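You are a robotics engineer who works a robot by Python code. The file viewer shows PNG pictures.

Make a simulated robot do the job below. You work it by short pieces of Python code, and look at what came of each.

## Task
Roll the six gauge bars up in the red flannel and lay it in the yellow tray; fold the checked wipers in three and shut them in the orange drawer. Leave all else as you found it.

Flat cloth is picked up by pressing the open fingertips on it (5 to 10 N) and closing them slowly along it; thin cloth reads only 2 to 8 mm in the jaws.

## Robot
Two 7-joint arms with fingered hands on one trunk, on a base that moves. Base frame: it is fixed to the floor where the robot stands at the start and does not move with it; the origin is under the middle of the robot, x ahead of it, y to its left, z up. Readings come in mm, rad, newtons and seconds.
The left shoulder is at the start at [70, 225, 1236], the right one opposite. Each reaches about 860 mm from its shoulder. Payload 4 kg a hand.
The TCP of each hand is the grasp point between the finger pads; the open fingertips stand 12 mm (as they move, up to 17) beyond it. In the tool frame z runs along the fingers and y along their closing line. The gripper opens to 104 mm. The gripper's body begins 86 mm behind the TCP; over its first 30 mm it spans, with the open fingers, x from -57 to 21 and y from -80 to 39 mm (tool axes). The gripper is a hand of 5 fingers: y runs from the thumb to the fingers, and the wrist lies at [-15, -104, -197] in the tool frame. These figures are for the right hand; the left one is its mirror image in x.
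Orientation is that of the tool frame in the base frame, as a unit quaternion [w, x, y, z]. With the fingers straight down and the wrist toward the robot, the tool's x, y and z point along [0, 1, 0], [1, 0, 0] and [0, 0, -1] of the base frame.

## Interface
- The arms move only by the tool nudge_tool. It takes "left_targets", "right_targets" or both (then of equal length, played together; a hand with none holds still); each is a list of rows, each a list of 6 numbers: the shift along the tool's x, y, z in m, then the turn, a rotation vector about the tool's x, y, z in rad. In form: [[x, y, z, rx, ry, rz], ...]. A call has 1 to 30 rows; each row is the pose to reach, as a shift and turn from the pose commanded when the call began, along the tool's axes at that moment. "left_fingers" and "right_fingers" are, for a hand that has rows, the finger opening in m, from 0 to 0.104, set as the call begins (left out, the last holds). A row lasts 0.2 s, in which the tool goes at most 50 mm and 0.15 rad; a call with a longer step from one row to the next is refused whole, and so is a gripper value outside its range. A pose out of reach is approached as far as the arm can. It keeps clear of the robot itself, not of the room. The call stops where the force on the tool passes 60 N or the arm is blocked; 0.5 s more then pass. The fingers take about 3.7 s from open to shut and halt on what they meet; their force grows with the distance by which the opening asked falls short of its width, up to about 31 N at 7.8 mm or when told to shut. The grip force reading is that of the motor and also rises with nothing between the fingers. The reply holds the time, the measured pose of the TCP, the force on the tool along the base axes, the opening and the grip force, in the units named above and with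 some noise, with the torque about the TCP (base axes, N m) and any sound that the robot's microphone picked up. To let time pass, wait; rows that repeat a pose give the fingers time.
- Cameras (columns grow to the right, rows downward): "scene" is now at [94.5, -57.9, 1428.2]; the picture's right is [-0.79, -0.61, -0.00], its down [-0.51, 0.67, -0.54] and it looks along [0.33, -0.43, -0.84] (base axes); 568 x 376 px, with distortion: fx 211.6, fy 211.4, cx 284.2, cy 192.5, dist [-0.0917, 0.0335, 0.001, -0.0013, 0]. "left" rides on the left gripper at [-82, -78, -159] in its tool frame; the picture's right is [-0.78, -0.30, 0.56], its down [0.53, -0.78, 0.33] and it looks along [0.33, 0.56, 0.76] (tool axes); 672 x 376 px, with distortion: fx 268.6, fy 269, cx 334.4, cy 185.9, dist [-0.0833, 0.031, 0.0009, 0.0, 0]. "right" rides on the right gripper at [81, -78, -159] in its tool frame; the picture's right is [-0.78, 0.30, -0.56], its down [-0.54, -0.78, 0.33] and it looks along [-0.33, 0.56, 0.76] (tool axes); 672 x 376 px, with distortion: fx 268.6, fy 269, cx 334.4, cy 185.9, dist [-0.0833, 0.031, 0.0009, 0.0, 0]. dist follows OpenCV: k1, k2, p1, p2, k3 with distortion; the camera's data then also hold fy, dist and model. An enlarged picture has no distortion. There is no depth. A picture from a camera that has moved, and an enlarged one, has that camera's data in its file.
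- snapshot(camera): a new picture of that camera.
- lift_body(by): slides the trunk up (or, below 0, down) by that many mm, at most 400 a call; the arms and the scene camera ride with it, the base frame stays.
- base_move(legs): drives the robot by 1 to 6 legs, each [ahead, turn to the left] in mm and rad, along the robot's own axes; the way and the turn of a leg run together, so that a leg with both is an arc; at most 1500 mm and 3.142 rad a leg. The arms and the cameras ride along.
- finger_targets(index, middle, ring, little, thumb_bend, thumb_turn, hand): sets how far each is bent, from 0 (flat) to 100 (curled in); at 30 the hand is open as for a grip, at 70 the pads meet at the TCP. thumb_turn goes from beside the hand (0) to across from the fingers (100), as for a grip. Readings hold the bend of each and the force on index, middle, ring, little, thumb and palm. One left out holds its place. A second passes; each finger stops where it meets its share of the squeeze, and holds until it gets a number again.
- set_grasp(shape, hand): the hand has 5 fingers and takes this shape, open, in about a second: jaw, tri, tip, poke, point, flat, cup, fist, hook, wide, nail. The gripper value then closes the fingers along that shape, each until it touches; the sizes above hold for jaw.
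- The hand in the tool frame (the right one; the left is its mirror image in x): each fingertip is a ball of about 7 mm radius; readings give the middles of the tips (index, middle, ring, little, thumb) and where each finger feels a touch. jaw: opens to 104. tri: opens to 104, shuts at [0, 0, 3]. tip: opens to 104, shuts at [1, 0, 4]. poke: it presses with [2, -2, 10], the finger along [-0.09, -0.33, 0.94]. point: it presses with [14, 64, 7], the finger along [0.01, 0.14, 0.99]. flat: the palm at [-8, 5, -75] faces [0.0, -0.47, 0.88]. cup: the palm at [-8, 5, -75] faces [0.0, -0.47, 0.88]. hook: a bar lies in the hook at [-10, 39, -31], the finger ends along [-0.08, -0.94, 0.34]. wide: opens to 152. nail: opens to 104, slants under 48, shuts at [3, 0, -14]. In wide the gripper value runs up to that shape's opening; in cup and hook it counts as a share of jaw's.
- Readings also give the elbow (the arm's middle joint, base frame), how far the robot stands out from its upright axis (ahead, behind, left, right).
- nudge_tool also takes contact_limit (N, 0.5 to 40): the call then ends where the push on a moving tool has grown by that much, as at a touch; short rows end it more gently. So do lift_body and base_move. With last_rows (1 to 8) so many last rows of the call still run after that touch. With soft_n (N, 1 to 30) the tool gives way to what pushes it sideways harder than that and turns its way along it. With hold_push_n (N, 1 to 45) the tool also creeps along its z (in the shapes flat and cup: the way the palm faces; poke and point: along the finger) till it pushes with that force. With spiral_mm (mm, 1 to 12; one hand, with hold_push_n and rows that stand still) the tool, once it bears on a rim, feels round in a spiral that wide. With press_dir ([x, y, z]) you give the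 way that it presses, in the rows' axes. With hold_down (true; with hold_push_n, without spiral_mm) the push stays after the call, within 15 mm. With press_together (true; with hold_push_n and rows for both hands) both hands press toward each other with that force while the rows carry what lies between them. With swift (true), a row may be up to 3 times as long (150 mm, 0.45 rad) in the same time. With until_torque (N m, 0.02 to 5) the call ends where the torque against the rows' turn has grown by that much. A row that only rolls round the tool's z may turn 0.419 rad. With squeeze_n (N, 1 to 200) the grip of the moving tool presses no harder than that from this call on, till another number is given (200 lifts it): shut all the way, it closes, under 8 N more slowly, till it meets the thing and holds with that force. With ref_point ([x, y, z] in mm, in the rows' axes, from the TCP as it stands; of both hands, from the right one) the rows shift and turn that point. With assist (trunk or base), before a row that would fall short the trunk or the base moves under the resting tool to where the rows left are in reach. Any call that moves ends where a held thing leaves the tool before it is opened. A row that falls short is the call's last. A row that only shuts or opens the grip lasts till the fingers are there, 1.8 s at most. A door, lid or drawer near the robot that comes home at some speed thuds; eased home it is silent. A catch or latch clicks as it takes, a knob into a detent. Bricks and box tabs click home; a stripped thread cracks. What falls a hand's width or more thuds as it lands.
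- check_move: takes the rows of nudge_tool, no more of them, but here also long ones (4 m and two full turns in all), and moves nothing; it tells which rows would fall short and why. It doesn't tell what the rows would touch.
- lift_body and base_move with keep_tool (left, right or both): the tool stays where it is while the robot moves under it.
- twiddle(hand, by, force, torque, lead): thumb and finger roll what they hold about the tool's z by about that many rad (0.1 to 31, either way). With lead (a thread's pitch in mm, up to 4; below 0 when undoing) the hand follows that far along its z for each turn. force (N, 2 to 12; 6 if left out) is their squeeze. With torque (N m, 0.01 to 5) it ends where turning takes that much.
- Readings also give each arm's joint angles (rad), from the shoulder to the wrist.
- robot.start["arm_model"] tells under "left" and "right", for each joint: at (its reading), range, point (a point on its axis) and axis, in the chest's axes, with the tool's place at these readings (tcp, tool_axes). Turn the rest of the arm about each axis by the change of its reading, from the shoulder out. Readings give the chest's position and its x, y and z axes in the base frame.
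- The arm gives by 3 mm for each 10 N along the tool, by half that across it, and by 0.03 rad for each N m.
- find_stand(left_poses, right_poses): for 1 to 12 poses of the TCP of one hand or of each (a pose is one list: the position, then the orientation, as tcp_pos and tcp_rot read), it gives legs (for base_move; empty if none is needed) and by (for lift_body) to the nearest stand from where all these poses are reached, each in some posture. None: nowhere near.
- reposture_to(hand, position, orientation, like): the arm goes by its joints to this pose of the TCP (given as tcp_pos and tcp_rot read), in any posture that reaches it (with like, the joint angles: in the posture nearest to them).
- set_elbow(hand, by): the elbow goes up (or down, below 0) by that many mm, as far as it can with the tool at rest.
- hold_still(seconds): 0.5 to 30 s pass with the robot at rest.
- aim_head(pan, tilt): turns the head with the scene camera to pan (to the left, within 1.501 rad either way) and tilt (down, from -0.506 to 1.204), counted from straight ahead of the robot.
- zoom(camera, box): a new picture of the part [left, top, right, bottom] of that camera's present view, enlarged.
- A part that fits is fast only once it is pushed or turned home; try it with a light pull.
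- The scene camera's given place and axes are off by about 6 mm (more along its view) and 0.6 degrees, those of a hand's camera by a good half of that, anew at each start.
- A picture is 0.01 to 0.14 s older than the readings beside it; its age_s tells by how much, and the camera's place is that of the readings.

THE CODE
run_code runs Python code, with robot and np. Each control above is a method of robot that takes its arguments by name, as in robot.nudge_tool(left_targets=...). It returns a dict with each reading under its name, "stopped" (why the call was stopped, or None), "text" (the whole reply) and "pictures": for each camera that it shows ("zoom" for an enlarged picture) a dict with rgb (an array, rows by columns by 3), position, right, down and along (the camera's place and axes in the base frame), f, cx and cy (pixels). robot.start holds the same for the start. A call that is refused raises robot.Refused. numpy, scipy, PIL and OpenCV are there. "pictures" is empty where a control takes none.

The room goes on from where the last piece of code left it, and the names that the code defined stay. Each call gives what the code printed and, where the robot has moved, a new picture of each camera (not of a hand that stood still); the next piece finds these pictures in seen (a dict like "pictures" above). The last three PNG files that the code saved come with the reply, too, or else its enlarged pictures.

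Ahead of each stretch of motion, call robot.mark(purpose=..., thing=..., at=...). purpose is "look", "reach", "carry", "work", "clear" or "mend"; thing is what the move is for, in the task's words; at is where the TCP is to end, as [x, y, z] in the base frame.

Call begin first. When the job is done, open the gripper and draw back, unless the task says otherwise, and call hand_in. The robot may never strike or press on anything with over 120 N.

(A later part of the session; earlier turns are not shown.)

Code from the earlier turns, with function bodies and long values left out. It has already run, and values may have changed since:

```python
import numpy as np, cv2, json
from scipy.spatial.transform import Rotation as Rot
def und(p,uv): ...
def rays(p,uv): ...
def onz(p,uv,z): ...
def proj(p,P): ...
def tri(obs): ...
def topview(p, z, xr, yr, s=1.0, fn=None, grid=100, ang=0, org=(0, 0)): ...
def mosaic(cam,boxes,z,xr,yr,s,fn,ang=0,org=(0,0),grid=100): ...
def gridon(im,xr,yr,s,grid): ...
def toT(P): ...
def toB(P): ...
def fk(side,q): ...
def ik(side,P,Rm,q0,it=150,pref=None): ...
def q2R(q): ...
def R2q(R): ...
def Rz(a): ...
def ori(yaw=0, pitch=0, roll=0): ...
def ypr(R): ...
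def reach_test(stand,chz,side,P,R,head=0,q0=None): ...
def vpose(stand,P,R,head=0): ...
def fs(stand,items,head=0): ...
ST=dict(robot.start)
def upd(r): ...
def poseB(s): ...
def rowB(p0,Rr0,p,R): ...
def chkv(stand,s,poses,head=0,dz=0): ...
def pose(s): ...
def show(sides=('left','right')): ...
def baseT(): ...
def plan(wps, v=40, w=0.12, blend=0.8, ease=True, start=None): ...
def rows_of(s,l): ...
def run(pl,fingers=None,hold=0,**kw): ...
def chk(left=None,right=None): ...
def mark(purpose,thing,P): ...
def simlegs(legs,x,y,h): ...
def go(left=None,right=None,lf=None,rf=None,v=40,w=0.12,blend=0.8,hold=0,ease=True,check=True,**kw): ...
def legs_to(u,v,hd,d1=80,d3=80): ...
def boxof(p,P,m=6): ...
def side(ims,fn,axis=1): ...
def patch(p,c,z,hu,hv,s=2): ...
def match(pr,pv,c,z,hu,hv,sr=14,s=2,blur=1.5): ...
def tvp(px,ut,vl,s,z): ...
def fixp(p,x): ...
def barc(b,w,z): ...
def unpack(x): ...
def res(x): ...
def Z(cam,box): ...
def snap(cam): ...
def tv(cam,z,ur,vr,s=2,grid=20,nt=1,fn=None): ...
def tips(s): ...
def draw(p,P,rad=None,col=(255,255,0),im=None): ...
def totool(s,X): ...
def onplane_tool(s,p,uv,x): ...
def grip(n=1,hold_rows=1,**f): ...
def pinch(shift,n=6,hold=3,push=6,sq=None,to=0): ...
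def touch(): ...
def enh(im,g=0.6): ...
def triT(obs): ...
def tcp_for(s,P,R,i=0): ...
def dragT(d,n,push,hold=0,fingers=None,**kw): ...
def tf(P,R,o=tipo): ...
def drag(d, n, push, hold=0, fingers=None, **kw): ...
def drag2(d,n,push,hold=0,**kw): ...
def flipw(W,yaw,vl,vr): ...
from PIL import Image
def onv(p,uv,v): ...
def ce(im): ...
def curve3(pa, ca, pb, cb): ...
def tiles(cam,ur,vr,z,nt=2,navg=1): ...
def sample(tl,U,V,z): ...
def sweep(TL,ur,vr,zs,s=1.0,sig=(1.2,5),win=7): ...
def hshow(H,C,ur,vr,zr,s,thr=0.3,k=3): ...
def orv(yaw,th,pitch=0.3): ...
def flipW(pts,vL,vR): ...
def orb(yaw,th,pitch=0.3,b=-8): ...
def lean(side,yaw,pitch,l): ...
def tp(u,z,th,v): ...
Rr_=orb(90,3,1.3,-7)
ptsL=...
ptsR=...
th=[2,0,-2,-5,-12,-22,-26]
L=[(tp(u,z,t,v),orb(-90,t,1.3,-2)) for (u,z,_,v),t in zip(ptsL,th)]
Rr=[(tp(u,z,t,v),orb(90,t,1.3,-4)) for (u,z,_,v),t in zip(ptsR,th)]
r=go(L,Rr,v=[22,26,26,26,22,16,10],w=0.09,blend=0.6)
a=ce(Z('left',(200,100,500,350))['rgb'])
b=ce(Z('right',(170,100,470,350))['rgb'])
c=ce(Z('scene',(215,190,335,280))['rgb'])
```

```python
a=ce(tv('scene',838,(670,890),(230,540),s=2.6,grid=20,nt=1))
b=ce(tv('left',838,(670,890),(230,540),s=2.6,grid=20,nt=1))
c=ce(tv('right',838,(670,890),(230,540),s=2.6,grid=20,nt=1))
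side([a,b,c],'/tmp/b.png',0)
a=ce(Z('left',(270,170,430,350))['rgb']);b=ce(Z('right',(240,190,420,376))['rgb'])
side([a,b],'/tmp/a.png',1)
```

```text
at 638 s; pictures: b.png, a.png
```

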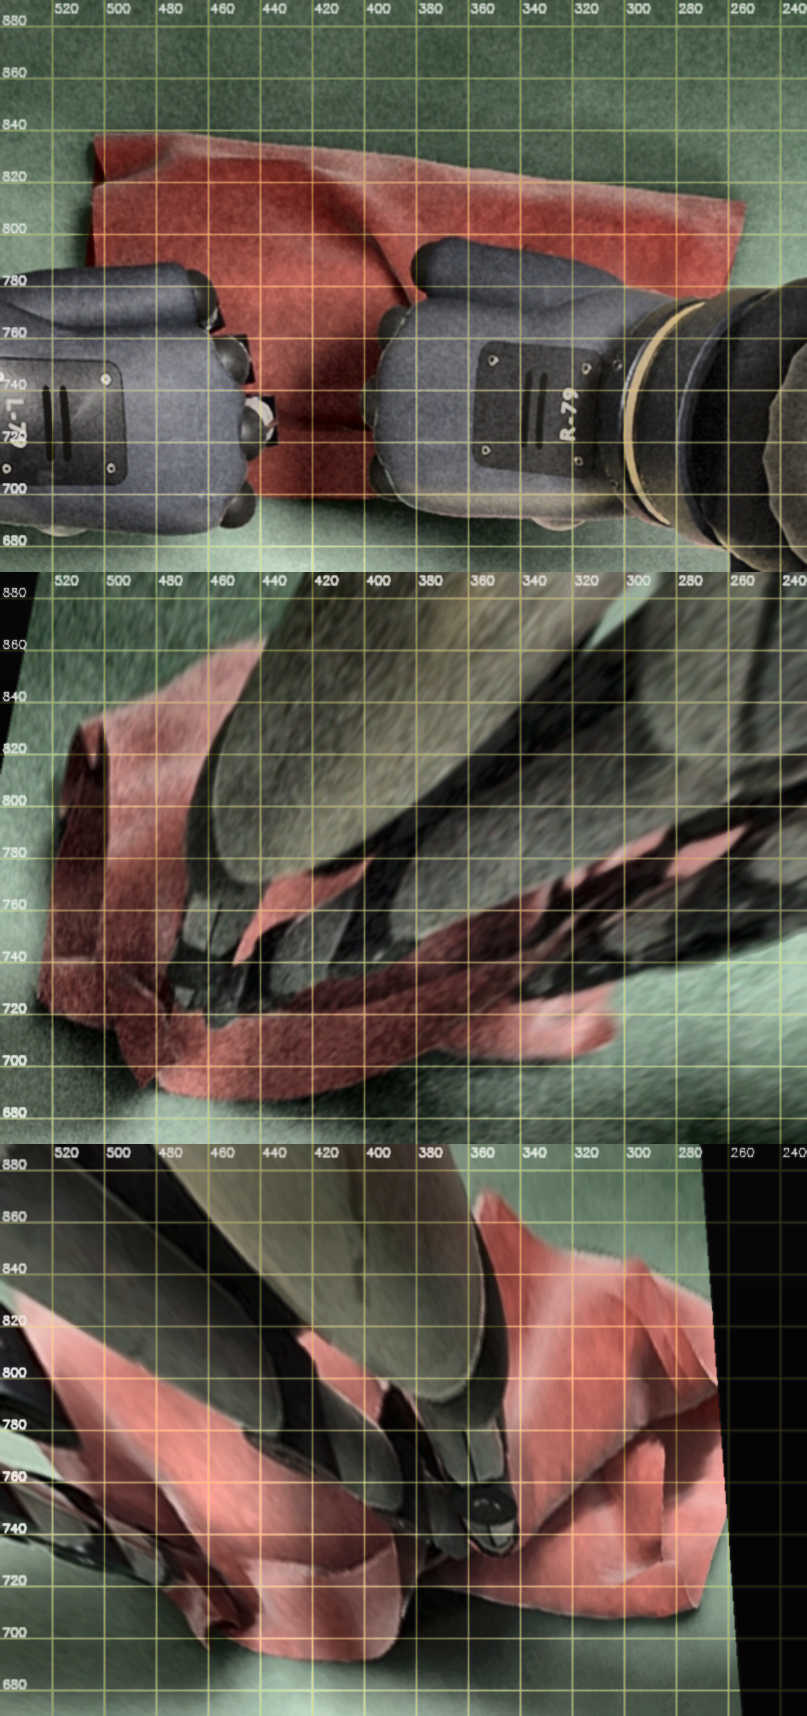

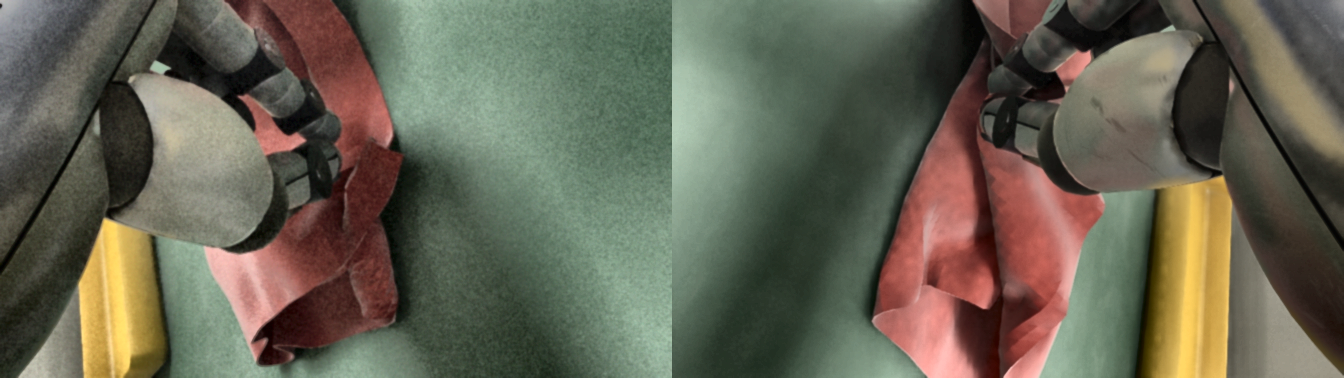

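```python
mark('clear','red flannel',[730,400,900])
r=go([([712,465,858],None)],[([712,350,853],None)],v=6,blend=0.4)
r=grip(n=2,left=24,right=26)
r=go([([712,470,870],orb(-90,-20,1.3,-2)),([740,510,915],orb(-75,0,1.3,-2))],[([705,345,866],orb(90,-20,1.3,-4)),([735,290,915],orb(75,0,1.3,-4))],lf=34,rf=34,v=[12,30],w=0.14,blend=0.5)
show(['left','right'])
c=ce(Z('scene',(215,195,335,275))['rgb']);Image.fromarray(c).resize((1136,754)).save('/tmp/c.png')
b=ce(tv('left',845,(670,890),(230,540),s=2.6,grid=20,nt=1))
c=ce(tv('right',845,(670,890),(230,540),s=2.6,grid=20,nt=1))
side([b,c],'/tmp/b.png',1)
```

```text
t 642.1 stopped None
left [739.3 510.2 914.8] ypr [-76.7   1.8   0.1] open 33.9 grip 0.0 F [ 0.9 -0.3 -0.2] ff [0.1, 0.0, 0.1, 0.0, 0.0, 0.0] elb [ 546.  864. 1048.] q [0.44, 1.06, -0.6, 2.29, 1.39, -1.16, -0.38]
right [735.3 289.7 915.7] ypr [70.9  1.2 -0.2] open 32.4 grip 0.1 F [ 0.2 -0.4  0. ] ff [0.1, 0.1, 0.1, 0.0, 0.1, 0.1] elb [ 608. -108. 1084.] q [1.04, 0.86, -1.29, 2.26, 1.19, -1.01, 0.05]
  > left joints allow a turn about the tool's z of: [3.316, -0.698]
  > right joints allow a turn about the tool's z of: [1.396, -3.491]
at 642 s; pictures: scene, right, left, c.png, b.png
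```

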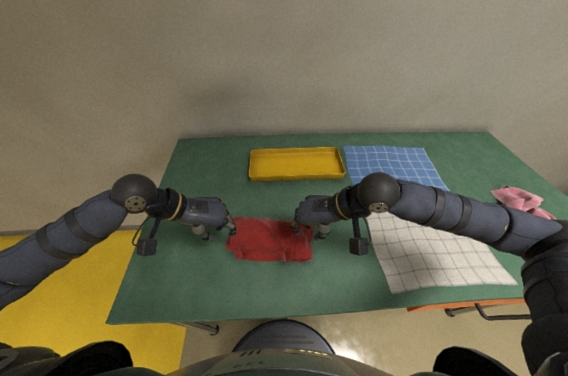

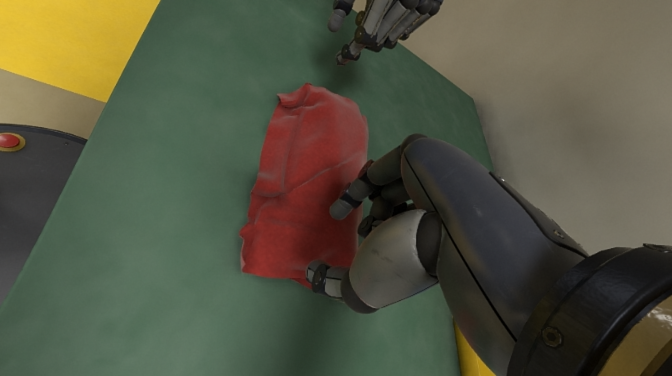

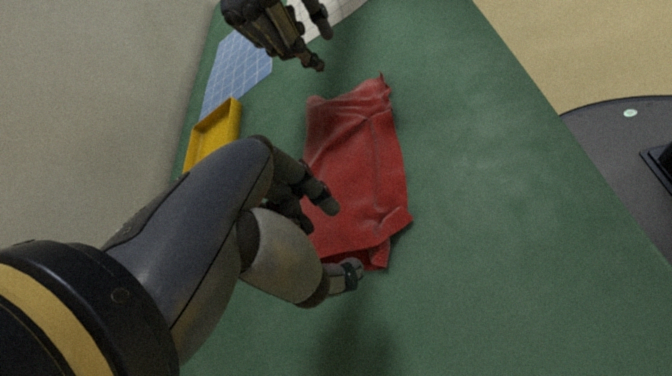

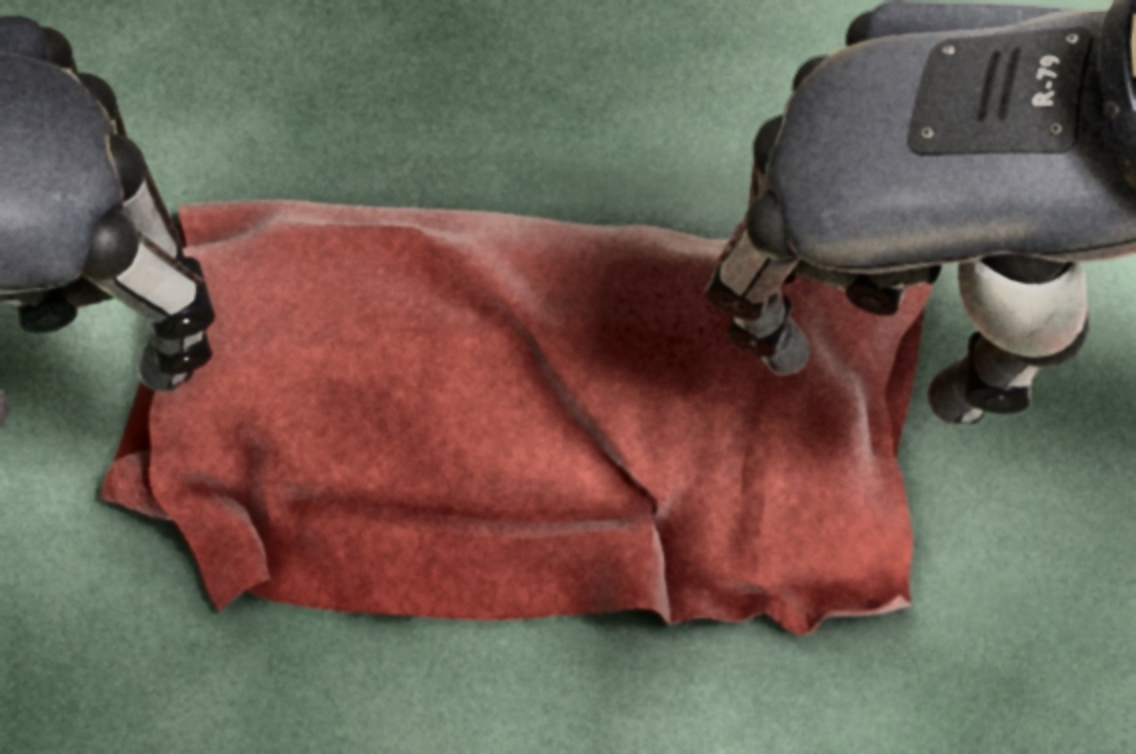

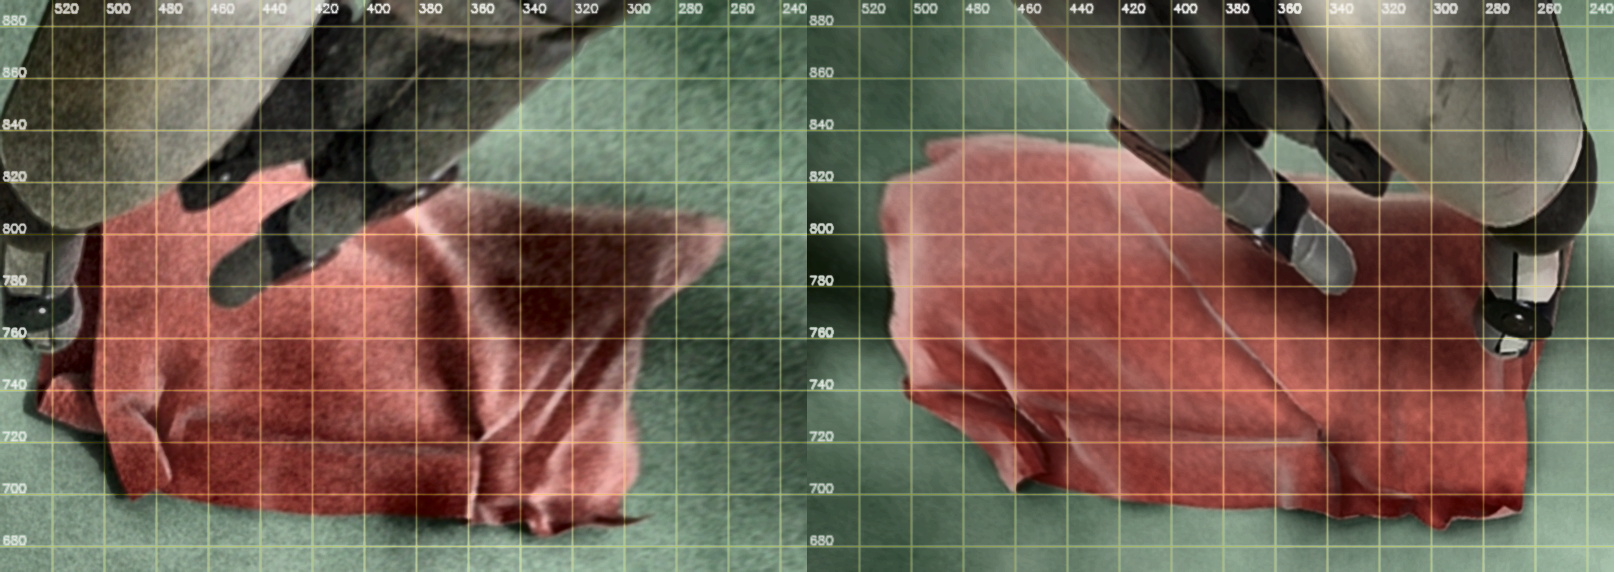

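```python
p=snap('scene')
for uv in [(215,329),(284,320),(250,340),(325,345)]:
    print(uv,toT(onz(p,uv,0)).round(0), toT(onz(p,uv,200)).round(0))
Image.fromarray(Z('scene',(150,290,400,376))['rgb']).save('/tmp/a.png')
for su,cz in((360,1196),(395,1196),(395,1120),(395,1060)):
    o=[]
    for u in (1140,1160,1180,1200,1220):
        e=[reach_test((su,367),cz,s,[u,v,872],lean(s,0,0,18),-3,q0=ST[s+'_joint angles'])[1] for s,v in(('left',348),('right',228))]
        o.append((u,np.round(e).tolist()))
    e=[reach_test((su,367),cz,s,[u,v,835],lean(s,-4,0,18),-3,q0=ST[s+'_joint angles'])[1] for s,u,v in(('left',791,450),('right',783,330))]
    print(su,cz,o,np.round(e))
```

```text
(215, 329) [[613. 747.   0.]] [[595. 692. 200.]]
(284, 320) [[645. 350.   0.]] [[623. 351. 200.]]
(250, 340) [[553. 543.   0.]] [[543. 517. 200.]]
(325, 345) [[509. 129.   0.]] [[506. 162. 200.]]
360 1196 [(1140, [0.0, 0.0]), (1160, [9.0, 10.0]), (1180, [30.0, 36.0]), (1200, [48.0, 57.0]), (1220, [64.0, 66.0])] [0. 0.]
395 1196 [(1140, [0.0, 0.0]), (1160, [0.0, 0.0]), (1180, [0.0, 0.0]), (1200, [13.0, 15.0]), (1220, [35.0, 41.0])] [0. 0.]
395 1120 [(1140, [0.0, 0.0]), (1160, [0.0, 0.0]), (1180, [0.0, 0.0]), (1200, [2.0, 3.0]), (1220, [22.0, 27.0])] [1. 0.]
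395 1060 [(1140, [0.0, 0.0]), (1160, [0.0, 0.0]), (1180, [0.0, 0.0]), (1200, [0.0, 1.0]), (1220, [16.0, 21.0])] [18.  0.]
at 642 s; pictures: a.png
```

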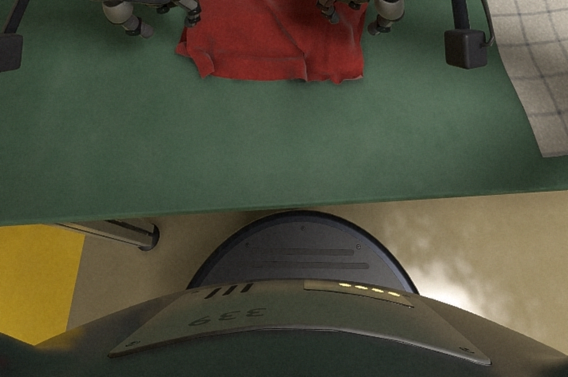

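```python
mark('reach','red flannel roll',[792,390,880])
r=upd(robot.base_move(legs=[[40,0]]))
print(r['stopped'],baseT())
GL=lean('left',-4,-0.5,18);GR=lean('right',-4,-0.5,18)
r=go([([792,480,912],lean('left',-35,0,10)),([796,449,882],GL)],[([785,305,912],lean('right',30,0,10)),([788,331,882],GR)],lf=96,rf=96,v=25,w=0.13)
show(['left','right']);print(tips('left').round(0),tips('right').round(0))
b=ce(tv('left',845,(670,890),(230,540),s=2.6,grid=20,nt=1))
c=ce(tv('right',845,(670,890),(230,540),s=2.6,grid=20,nt=1))
side([b,c],'/tmp/b.png',1)
```

```text
None (array([ 403.64,  364.48, 1196.2 ]), np.float64(-2.9675479899473753))
t 646.2 stopped None
left [793.1 449.3 883.3] ypr [ -4.1  -0.5 -18.2] open 94.8 grip 0.0 F [2.  1.6 0.8] ff [0.0, 0.0, 0.0, 0.0, 0.0, 0.1] elb [559. 781. 941.] q [0.2, 0.68, -0.64, 2.45, 0.35, -1.45, 1.08]
right [785.7 331.1 883.3] ypr [-4.2 -0.3 18.2] open 92.8 grip 0.0 F [-1.5 -0.   0.8] ff [0.0, 0.0, 0.0, 0.1, 0.1, 0.1] elb [636. -30. 971.] q [0.67, 0.55, -1.23, 2.35, 0.24, -1.59, 1.54]
  > left joints allow a turn about the tool's z of: [4.363, -0.524]
  > right joints allow a turn about the tool's z of: [0.524, -1.222]
[[843. 444. 880.]
 [791. 473. 925.]
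 [790. 492. 929.]
 [788. 504. 931.]
 [737. 453. 881.]] [[841. 328. 880.]
 [781. 308. 926.]
 [776. 291. 928.]
 [774. 278. 931.]
 [730. 336. 881.]]
at 646 s; pictures: scene, right, left, b.png
```

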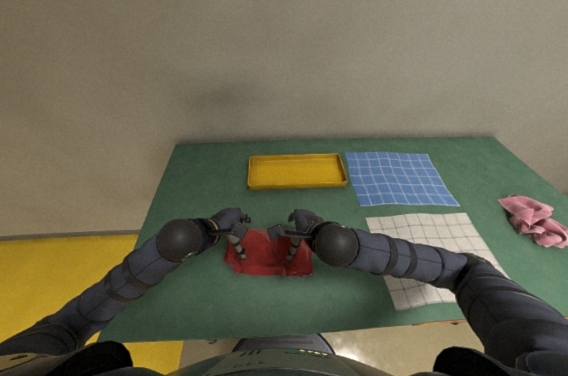

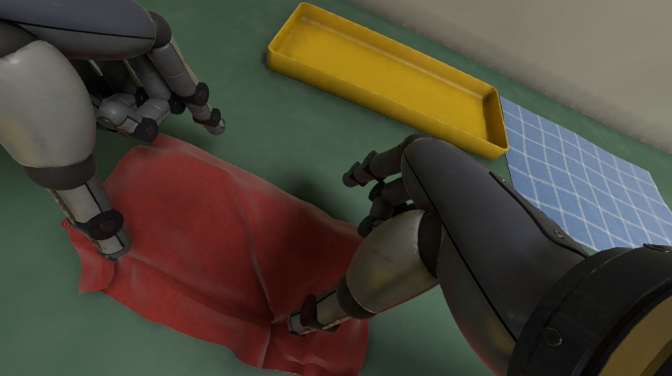

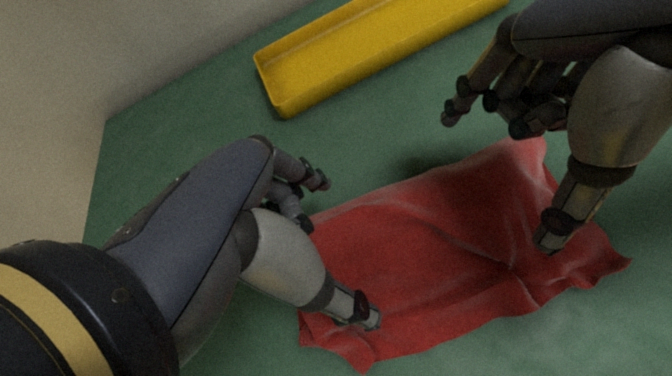

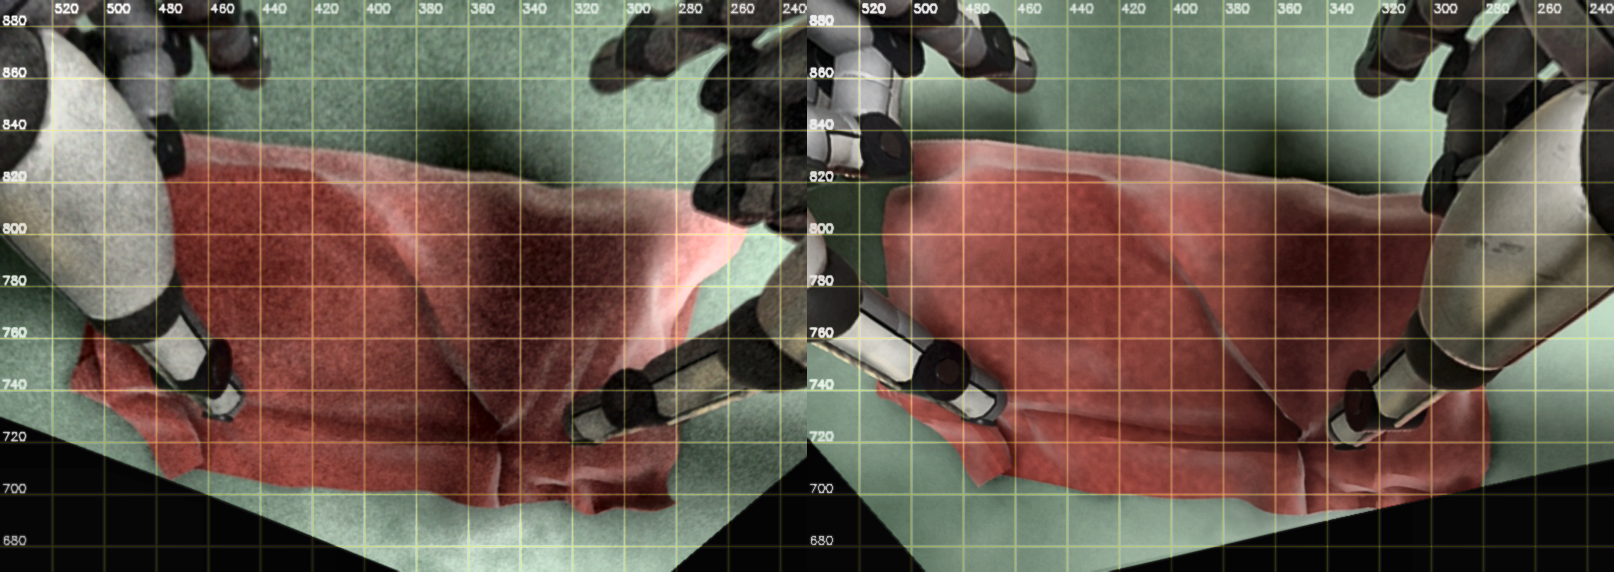

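```python
mark('reach','red flannel roll',[786,390,835.5])
GL=lean('left',-5,-0.5,18);GR=lean('right',-5,-0.5,18)
r=go([([796,449,836],GL)],[([784,331,836],GR)],v=8,contact_limit=9)
show(['left','right']);print(tips('left').round(0)[[0,4]],tips('right').round(0)[[0,4]])
a=ce(Z('left',(230,130,500,376))['rgb']);b=ce(Z('right',(170,130,440,376))['rgb'])
side([a,b],'/tmp/a.png',1)
```

```text
t 648.8 stopped None
left [796.  448.6 837.4] ypr [ -5.   -0.2 -17.8] open 94.8 grip 0.0 F [0.3 0.9 3.7] ff [0.0, 1.1, 0.0, 0.0, 0.0, 0.0] elb [538. 784. 938.] q [0.12, 0.69, -0.68, 2.35, 0.27, -1.29, 1.05]
right [783.5 331.1 837.5] ypr [-4.6 -0.2 18.1] open 92.8 grip 0.1 F [-2.3 -0.8  2.6] ff [0.0, 0.1, 0.1, 0.0, 0.0, 0.0] elb [616. -35. 962.] q [0.6, 0.57, -1.29, 2.27, 0.13, -1.47, 1.57]
  > left joints allow a turn about the tool's z of: [4.363, -0.873]
  > right joints allow a turn about the tool's z of: [0.698, -1.571]
[[847. 443. 834.]
 [740. 453. 835.]] [[839. 328. 834.]
 [728. 336. 836.]]
at 649 s; pictures: scene, right, left, a.png
```

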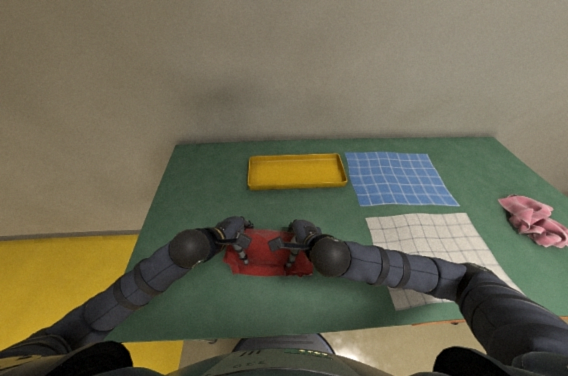

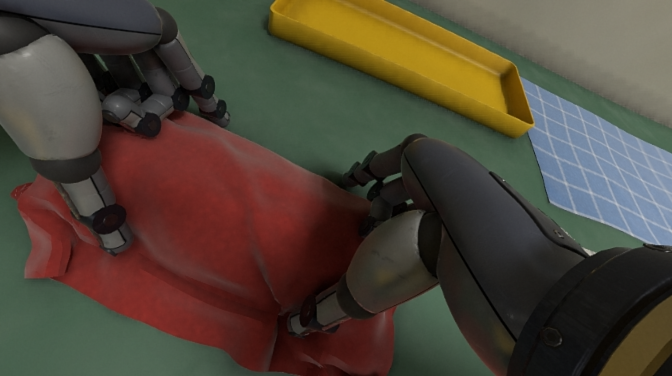

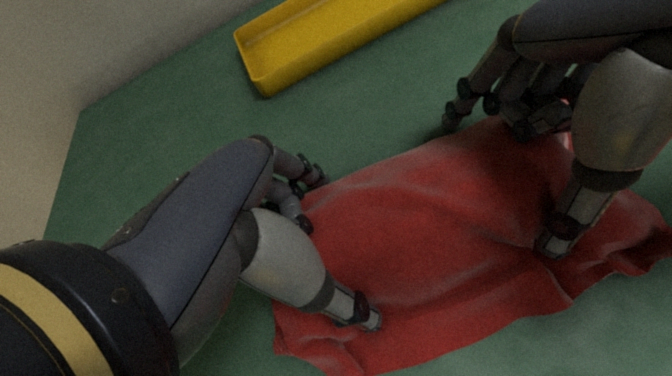

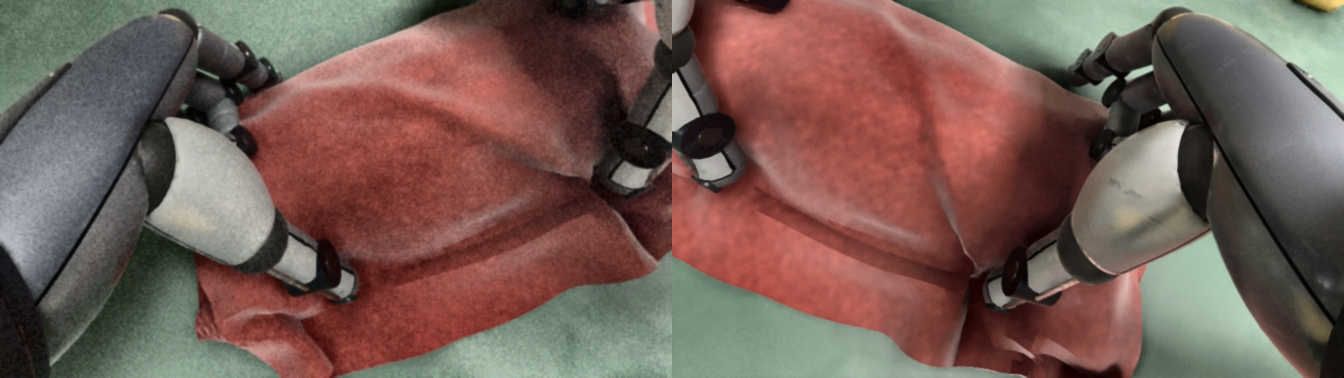

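```python
print(ST['left_bend'],ST['right_bend']);print(ST['text'][:1500])
print(tips('left').round(0))
a=ce(Z('right',(60,60,260,180))['rgb']);b=ce(Z('left',(420,60,620,180))['rgb'])
side([a,b],'/tmp/a.png',1)
```

```text
[34.0, 94.0, 95.0, 96.0, 34.0, 98.0] [33.0, 94.0, 95.0, 96.0, 34.0, 98.0]
time: 648.8
left_tcp_pos: [909.2, 90.8, 837.4]
left_tcp_rot: [0.077, 0.85, 0.504, -0.134]
left_force: [0.6, 0.7, 3.7]
left_wrist_torque: [-0.14, 0.12, -0.01]
left_opening: 94.8
left_grasp_force: 0.0
left_shape: tip
left_bend: [34.0, 94.0, 95.0, 96.0, 34.0, 98.0]
left_finger forces: [0.0, 1.1, 0.0, 0.0, 0.0, 0.0]
left_fingertips: [[-0.3, 51.1, 3.9], [8.8, -4.3, -47.4], [25.9, -6.7, -56.3], [37.0, -9.0, -61.8], [0.4, -55.7, 2.8]]
left_touch: [-, [12.7, 14.7, -23.6], -, -, -]
left_joint angles: [0.119, 0.691, -0.679, 2.346, 0.274, -1.293, 1.049]
left_elbow: [808.0, 501.0, 938.0]
right_tcp_pos: [850.5, -11.8, 837.5]
right_tcp_rot: [-0.082, 0.848, 0.506, 0.134]
right_force: [-2.4, 0.2, 2.6]
right_wrist_torque: [0.13, -0.21, -0.1]
right_opening: 92.8
right_grasp_force: 0.1
right_shape: tip
right_bend: [33.0, 94.0, 95.0, 96.0, 34.0, 98.0]
right_finger forces: [0.0, 0.1, 0.1, 0.0, 0.0, 0.0]
right_fingertips: [[0.3, 55.1, 3.1], [-9.1, -4.7, -48.0], [-24.6, -7.3, -54.9], [-36.7, -7.8, -62.0], [0.0, -55.4, 1.9]]
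right_joint angles: [0.599, 0.574, -1.293, 2.271, 0.129, -1.47, 1.566]
right_elbow: [550.0, -280.0, 962.0]
left joints allow a turn about the tool's z of: [4.363, -0.873]
right joints allow a turn about the tool's z of: [0.698, -1.571]
trunk travel left (down, up): [-691.0, 249.0]
robot x, y, heading: [514.0, 171.4, -0.464]
stands out: [450.0, 270.0, 500.0, 460.0]
chest position: [512.2, 173.3, 1196.3]
chest axes: [[0.8937, -0.4487, 0.0008], [0.4487, 0.8937, 0.0], [-0.0007, 0.00
[[847. 443. 834.]
 [794. 472. 880.]
 [793. 491. 883.]
 [792. 503. 885.]
 [740. 453. 835.]]
at 652 s; pictures: a.png
```

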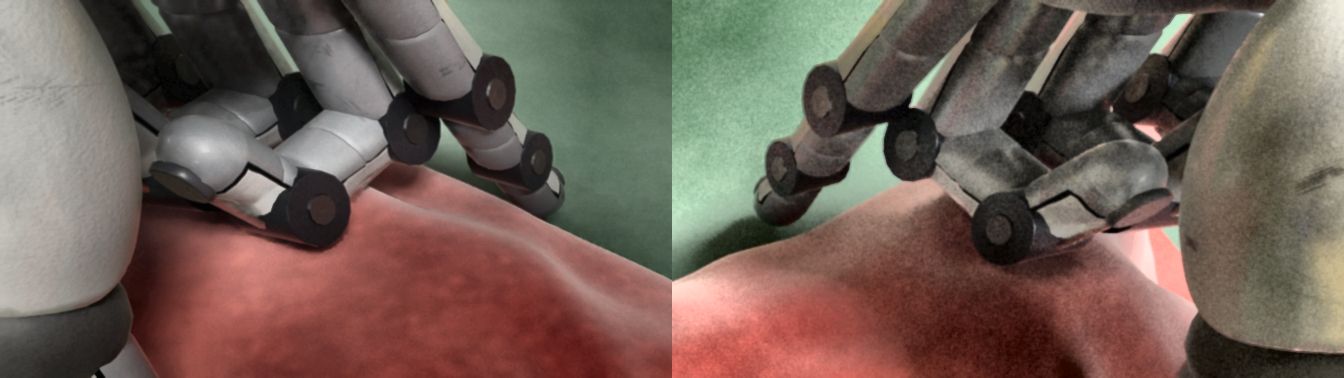

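```python
mark('mend','red flannel roll',[790,390,836])
r=go([([796,449,878],GL)],[([784,331,878],GR)],v=20,lf=100,rf=100)
r=upd(robot.set_grasp(shape='tri',hand='left'));r=upd(robot.set_grasp(shape='tri',hand='right'))
show(['left','right']);print(tips('left').round(0),tips('right').round(0));print(ST['right_fingertips'])
b=ce(tv('left',840,(670,890),(230,540),s=2.6,grid=20,nt=1))
c=ce(tv('right',840,(670,890),(230,540),s=2.6,grid=20,nt=1))
side([b,c],'/tmp/b.png',1)
```

```text
t 655.6 stopped None
left [796.8 449.6 876.2] ypr [ -5.   -0.4 -17.8] open 98.3 grip 0.0 F [2.3 1.5 0.4] ff [0.0, 0.0, 0.0, 0.0, 0.1, 0.0] elb [558. 782. 941.] q [0.19, 0.68, -0.64, 2.42, 0.35, -1.42, 1.05]
right [784.6 331.  876.4] ypr [-5.1 -0.9 18. ] open 94.4 grip 0.0 F [-0.9  0.7  0. ] ff [0.0, 0.0, 0.1, 0.0, 0.0, 0.0] elb [633. -28. 968.] q [0.65, 0.55, -1.23, 2.34, 0.22, -1.6, 1.55]
[[849. 436. 874.]
 [856. 452. 869.]
 [794. 492. 922.]
 [793. 504. 924.]
 [738. 454. 874.]] [[843. 334. 875.]
 [837. 319. 868.]
 [774. 291. 921.]
 [773. 278. 924.]
 [726. 337. 877.]]
[[7.3, 57.5, 3.0], [-9.0, 52.9, 5.1], [-24.6, -7.3, -54.9], [-36.7, -7.8, -62.0], [0.3, -59.3, 0.6]]
at 656 s; pictures: scene, right, left, b.png
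```

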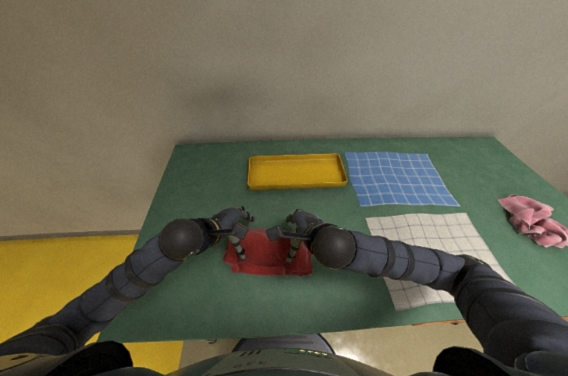

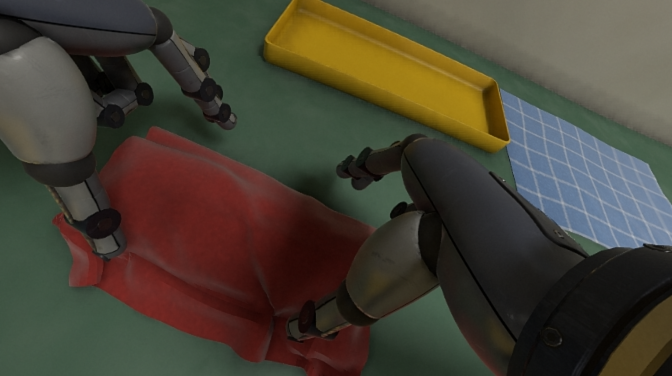

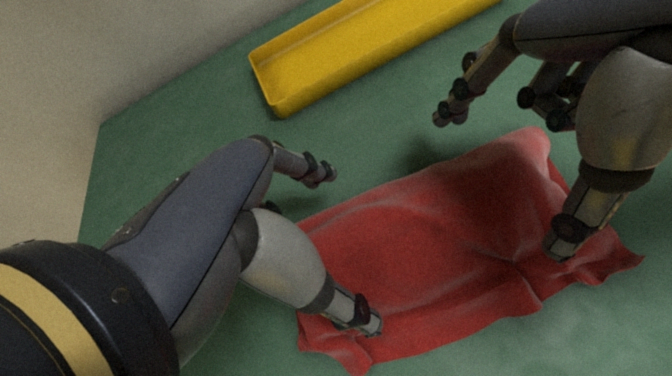

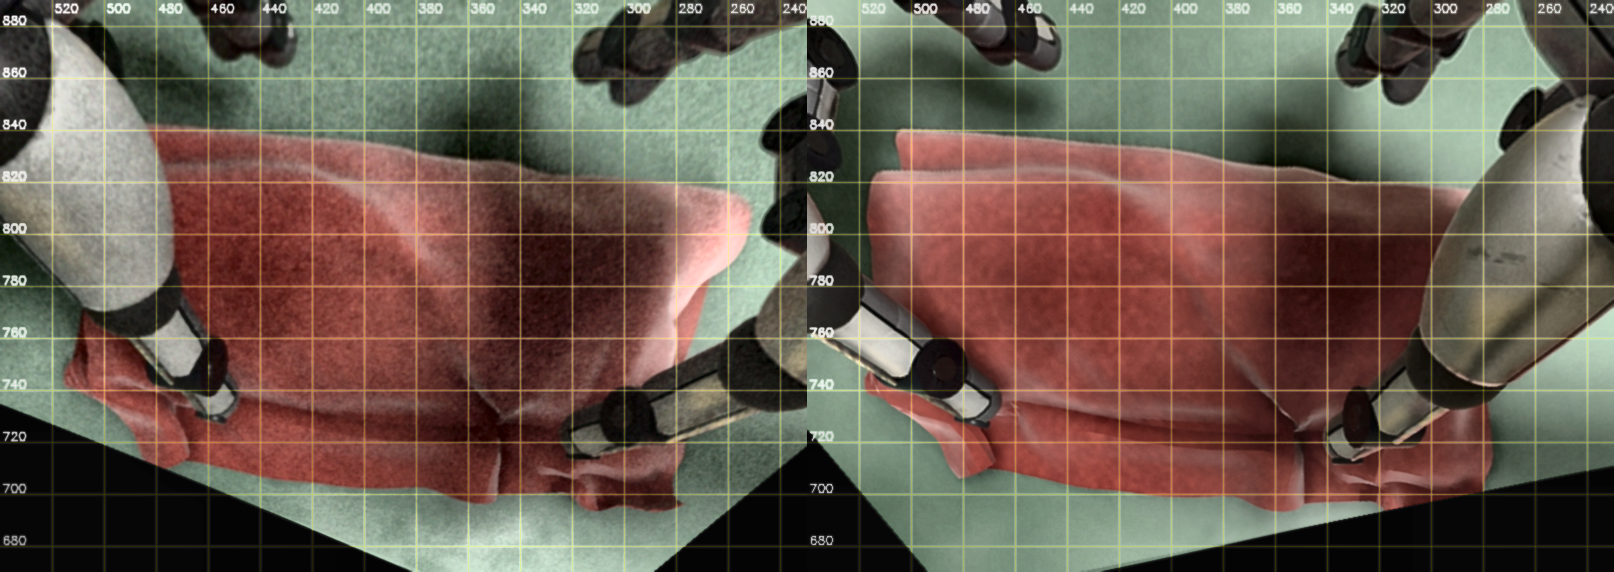

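```python
GL=lean('left',-5,2,18);GR=lean('right',-5,2,18)
r=go([([796,449,835.5],GL)],[([784,331,835.5],GR)],v=9,lf=100,rf=100,contact_limit=9)
show(['left','right']);print(tips('left').round(0)[[0,1,4]],tips('right').round(0)[[0,1,4]])
if not r['stopped'] or pose('left')[0][2]<838:
    r=grip(n=6,left=40,right=40,squeeze_n=30)
    show(['left','right']);print(tips('left').round(0)[[0,1,4]],tips('right').round(0)[[0,1,4]]);print(ST.get('left_touch'),ST.get('right_touch'))
a=ce(Z('left',(230,130,500,376))['rgb']);b=ce(Z('right',(170,130,440,376))['rgb'])
side([a,b],'/tmp/a.png',1)
```

```text
t 660.4 stopped None
left [795.7 449.2 835.9] ypr [ -5.1   1.7 -18. ] open 99.1 grip 0.1 F [0.3 0.  1. ] ff [0.0, 0.0, 0.0, 0.0, 0.0, 0.0] elb [529. 786. 937.] q [0.08, 0.7, -0.67, 2.36, 0.23, -1.25, 1.05]
right [783.7 331.4 835.1] ypr [-5.1  1.8 17.9] open 95.9 grip 0.1 F [-0.9  1.7 -1.2] ff [0.0, 0.0, 0.0, 0.1, 0.0, 0.0] elb [614. -34. 958.] q [0.58, 0.57, -1.31, 2.28, 0.06, -1.47, 1.58]
  > left joints allow a turn about the tool's z of: [4.538, -0.873]
  > right joints allow a turn about the tool's z of: [0.698, -4.538]
[[852. 434. 837.]
 [854. 452. 832.]
 [738. 454. 832.]] [[841. 335. 837.]
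 [840. 319. 830.]
 [726. 338. 831.]]
t 662.9 stopped None
left [796.  449.2 836.9] ypr [ -4.9   2.4 -18. ] open 67.5 grip 29.6 F [2.3 0.9 2.3] ff [0.7, 1.0, 0.0, 0.0, 1.7, 0.1] elb [527. 786. 937.] q [0.08, 0.7, -0.67, 2.36, 0.22, -1.24, 1.05]
right [783.4 331.3 838.4] ypr [-5.   1.7 18.2] open 60.1 grip 29.7 F [-0.4 -0.1  3. ] ff [0.5, 0.5, 0.0, 0.1, 3.9, 0.0] elb [614. -34. 959.] q [0.59, 0.57, -1.31, 2.28, 0.08, -1.48, 1.58]
  > left joints allow a turn about the tool's z of: [4.538, -0.873]
  > right joints allow a turn about the tool's z of: [0.698, -4.538]
[[836. 435. 837.]
 [837. 452. 832.]
 [752. 454. 832.]] [[825. 337. 838.]
 [824. 321. 833.]
 [741. 338. 835.]]
[[-8.1, 33.7, 4.1], [8.2, 34.6, 4.1], None, None, [0.6, -37.2, 1.8]] [[8.8, 34.5, 4.9], [-10.2, 33.9, 4.0], None, None, [2.2, -37.1, 1.1]]
at 663 s; pictures: scene, right, left, a.png
```

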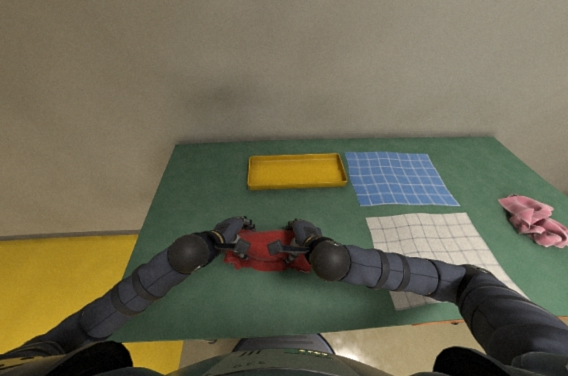

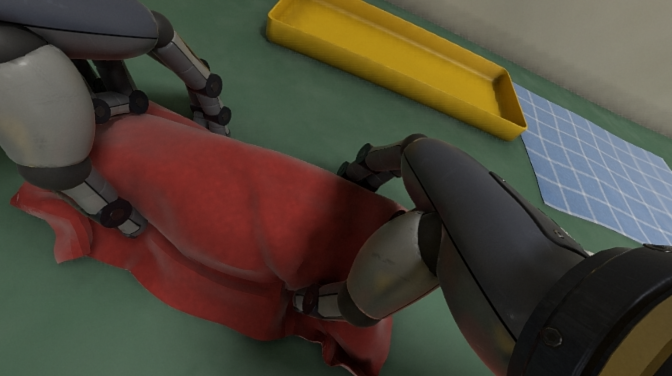

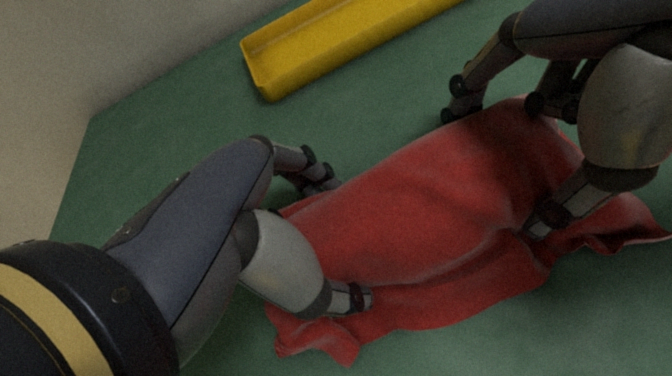

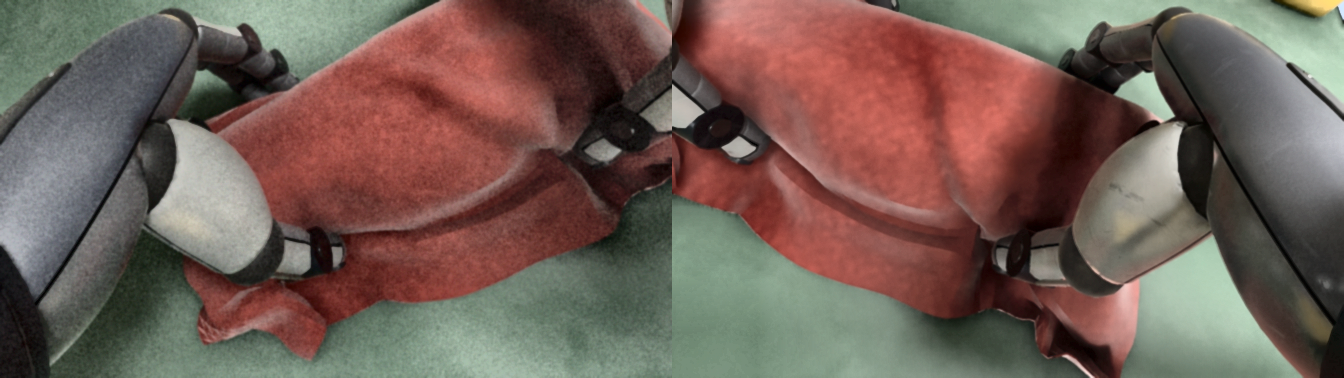

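```python
mark('carry','red flannel roll',[1060,288,838])
pl0,Rl0=pose('left');pr0,Rr0=pose('right')
r=go([(pl0+[0,0,10],None),(pl0+[0,0,45],None)],[(pr0+[0,0,12.5],None),(pr0+[0,0,47.5],None)],v=[5,10],hold=2)
show(['left','right']);print(tips('left').round(0)[[0,1,4]],tips('right').round(0)[[0,1,4]]);print(ST.get('left_mean force'),ST.get('right_mean force'))
a=ce(Z('left',(230,130,560,376))['rgb']);b=ce(Z('right',(110,130,440,376))['rgb'])
side([a,b],'/tmp/a.png',1)
c=ce(Z('scene',(205,205,335,290))['rgb']);Image.fromarray(c).resize((1136,754)).save('/tmp/c.png')
```

```text
t 665.4 stopped None
left [796.8 448.9 880.7] ypr [ -4.8   1.8 -18.2] open 68.6 grip 30.7 F [ 1.5  0.9 -4.1] ff [0.6, 0.9, 0.0, 0.0, 1.7, 0.0] elb [552. 784. 942.] q [0.17, 0.7, -0.65, 2.45, 0.31, -1.4, 1.07]
right [784.5 331.4 883.2] ypr [-5.3  2.1 17.9] open 57.3 grip 30.1 F [ 0.5 -0.7 -4.2] ff [0.4, 0.5, 0.0, 0.0, 4.8, 0.0] elb [634. -27. 969.] q [0.66, 0.54, -1.26, 2.37, 0.16, -1.61, 1.57]
  > left joints allow a turn about the tool's z of: [4.363, -0.698]
  > right joints allow a turn about the tool's z of: [0.524, -1.396]
[[836. 436. 881.]
 [838. 452. 875.]
 [753. 453. 876.]] [[825. 338. 884.]
 [823. 321. 879.]
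 [741. 338. 879.]]
[1.62, 0.64, -4.49] [0.08, -0.86, -3.81]
at 666 s; pictures: scene, right, left, a.png, c.png
```

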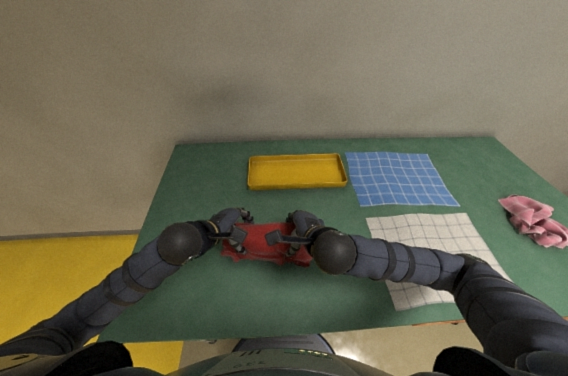

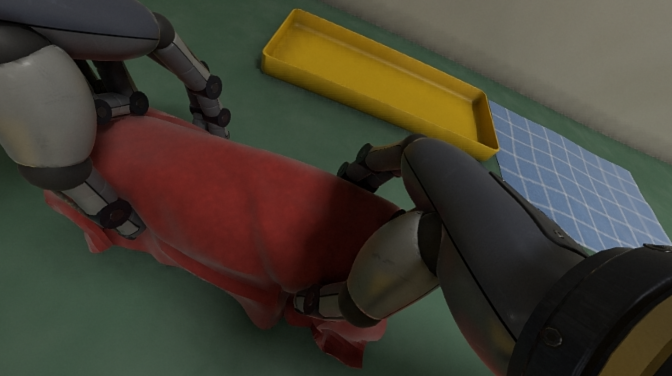

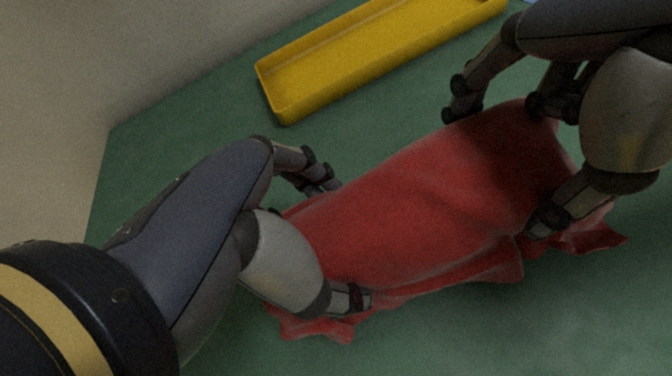

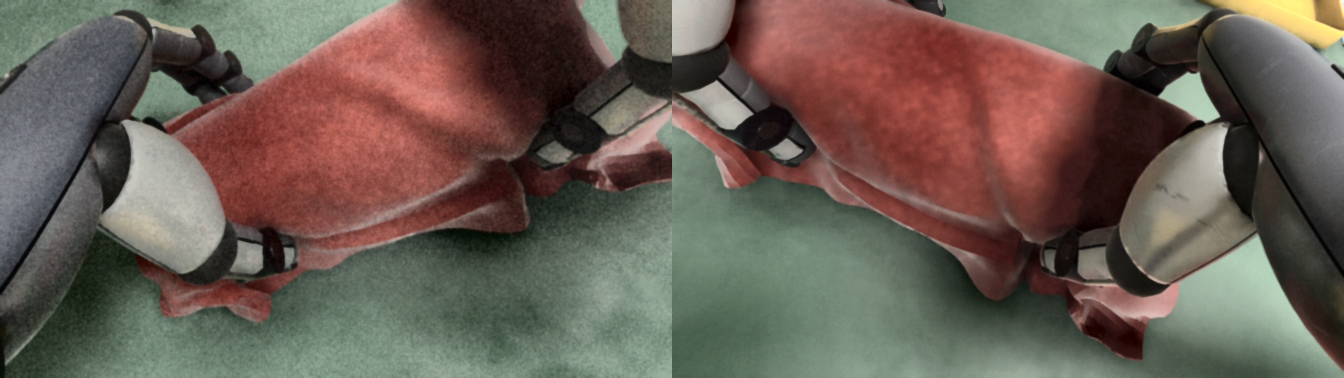

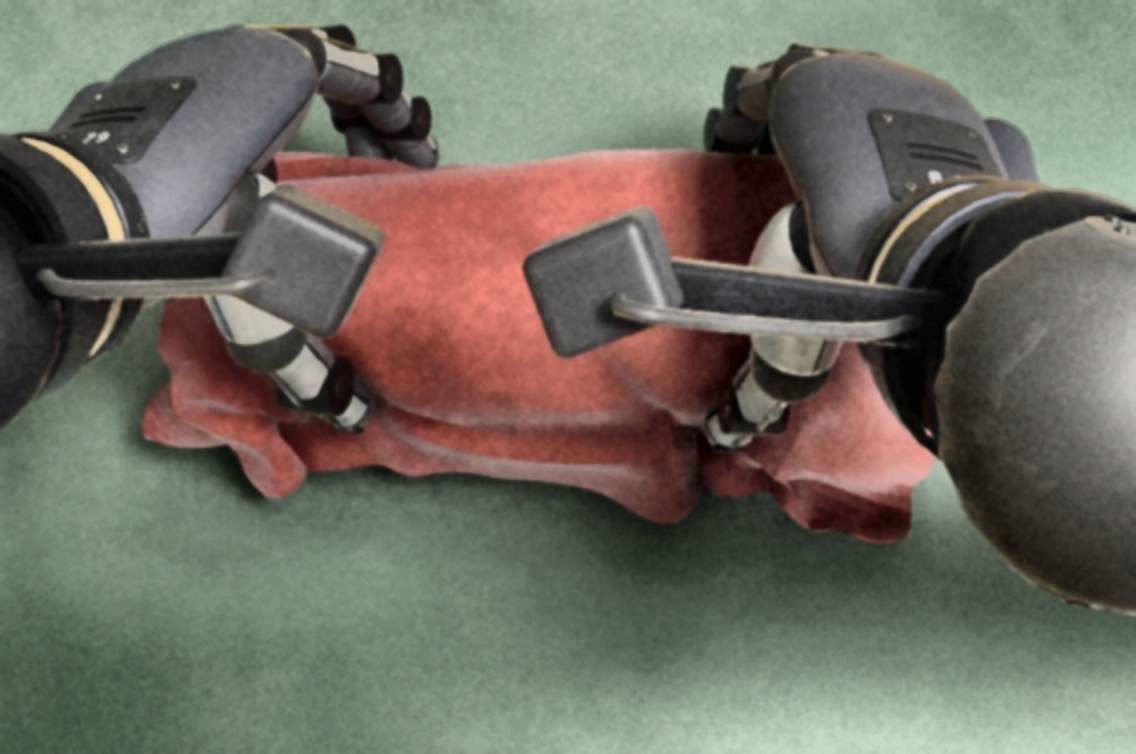

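```python
pL=Z('left',(230,130,560,376));pR=Z('right',(110,130,440,376));pS=Z('scene',(205,205,335,290))
print('crease tip',triT([(pL,(524,229)),(pR,(330,298)),(pS,(340,260))]))
print('right corner',triT([(pR,(470,358)),(pS,(454,270))]))
print('left corner',triT([(pL,(266,321)),(pR,(55,187)),(pS,(139,249))]))
print('mid edge',triT([(pL,(330,268)),(pR,(163,199)),(pS,(204,238))]))
H0={s:pose(s) for s in('left','right')};C0=(H0['left'][0]+H0['right'][0])/2
def rigid(C,dyaw,tilt):
    Rm=Rot.from_rotvec([0,-np.radians(tilt),0]).as_matrix()@Rz(np.radians(dyaw))
    return [(np.array(C,float)+Rm@(H0[s][0]-C0),Rm@H0[s][1]) for s in('left','right')]
def rpath(pts):
    l=[rigid(C,y,t) for C,y,t in pts];return [x[0] for x in l],[x[1] for x in l]
for u in (1200,1210,1220):
    chk(*rpath([([900,350,915],3,0),([1100,288,915],6,4),([u,288,910],6,8),([u,288,878],6,8),([1100,288,872],6,2),([1060,288,842],6,0)]))
```

```text
crease tip (array([716.9, 353.1, 853.1]), array([0.4, 1.1, 1.1]))
right corner (array([707.8, 284.3, 854.2]), array([0.4, 0.4]))
left corner (array([728.2, 472.5, 861.1]), array([2.3, 1.3, 1.3]))
mid edge (array([736.1, 436.1, 854.1]), array([1.9, 1.5, 1.7]))
chk: every row is in reach
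chk: every row is in reach
chk: left hand would fall short: row 4 (row 4: the arm is stretched; short by 8.0 mm and 0.0 rad; another posture of the arm reaches the last pose; with assist the robot looks for a place from which the rows are in reach) | right hand would fall short: row 4 (row 4: the arm is stretched; short by 20.0 mm and 0.0 rad; another posture of the arm reaches the last pose; with assist the robot looks for a place from which the rows are in reach)
at 670 s; pictures: scene, 1731_zoom.png, 1732_zoom.png, 1733_zoom.png
```

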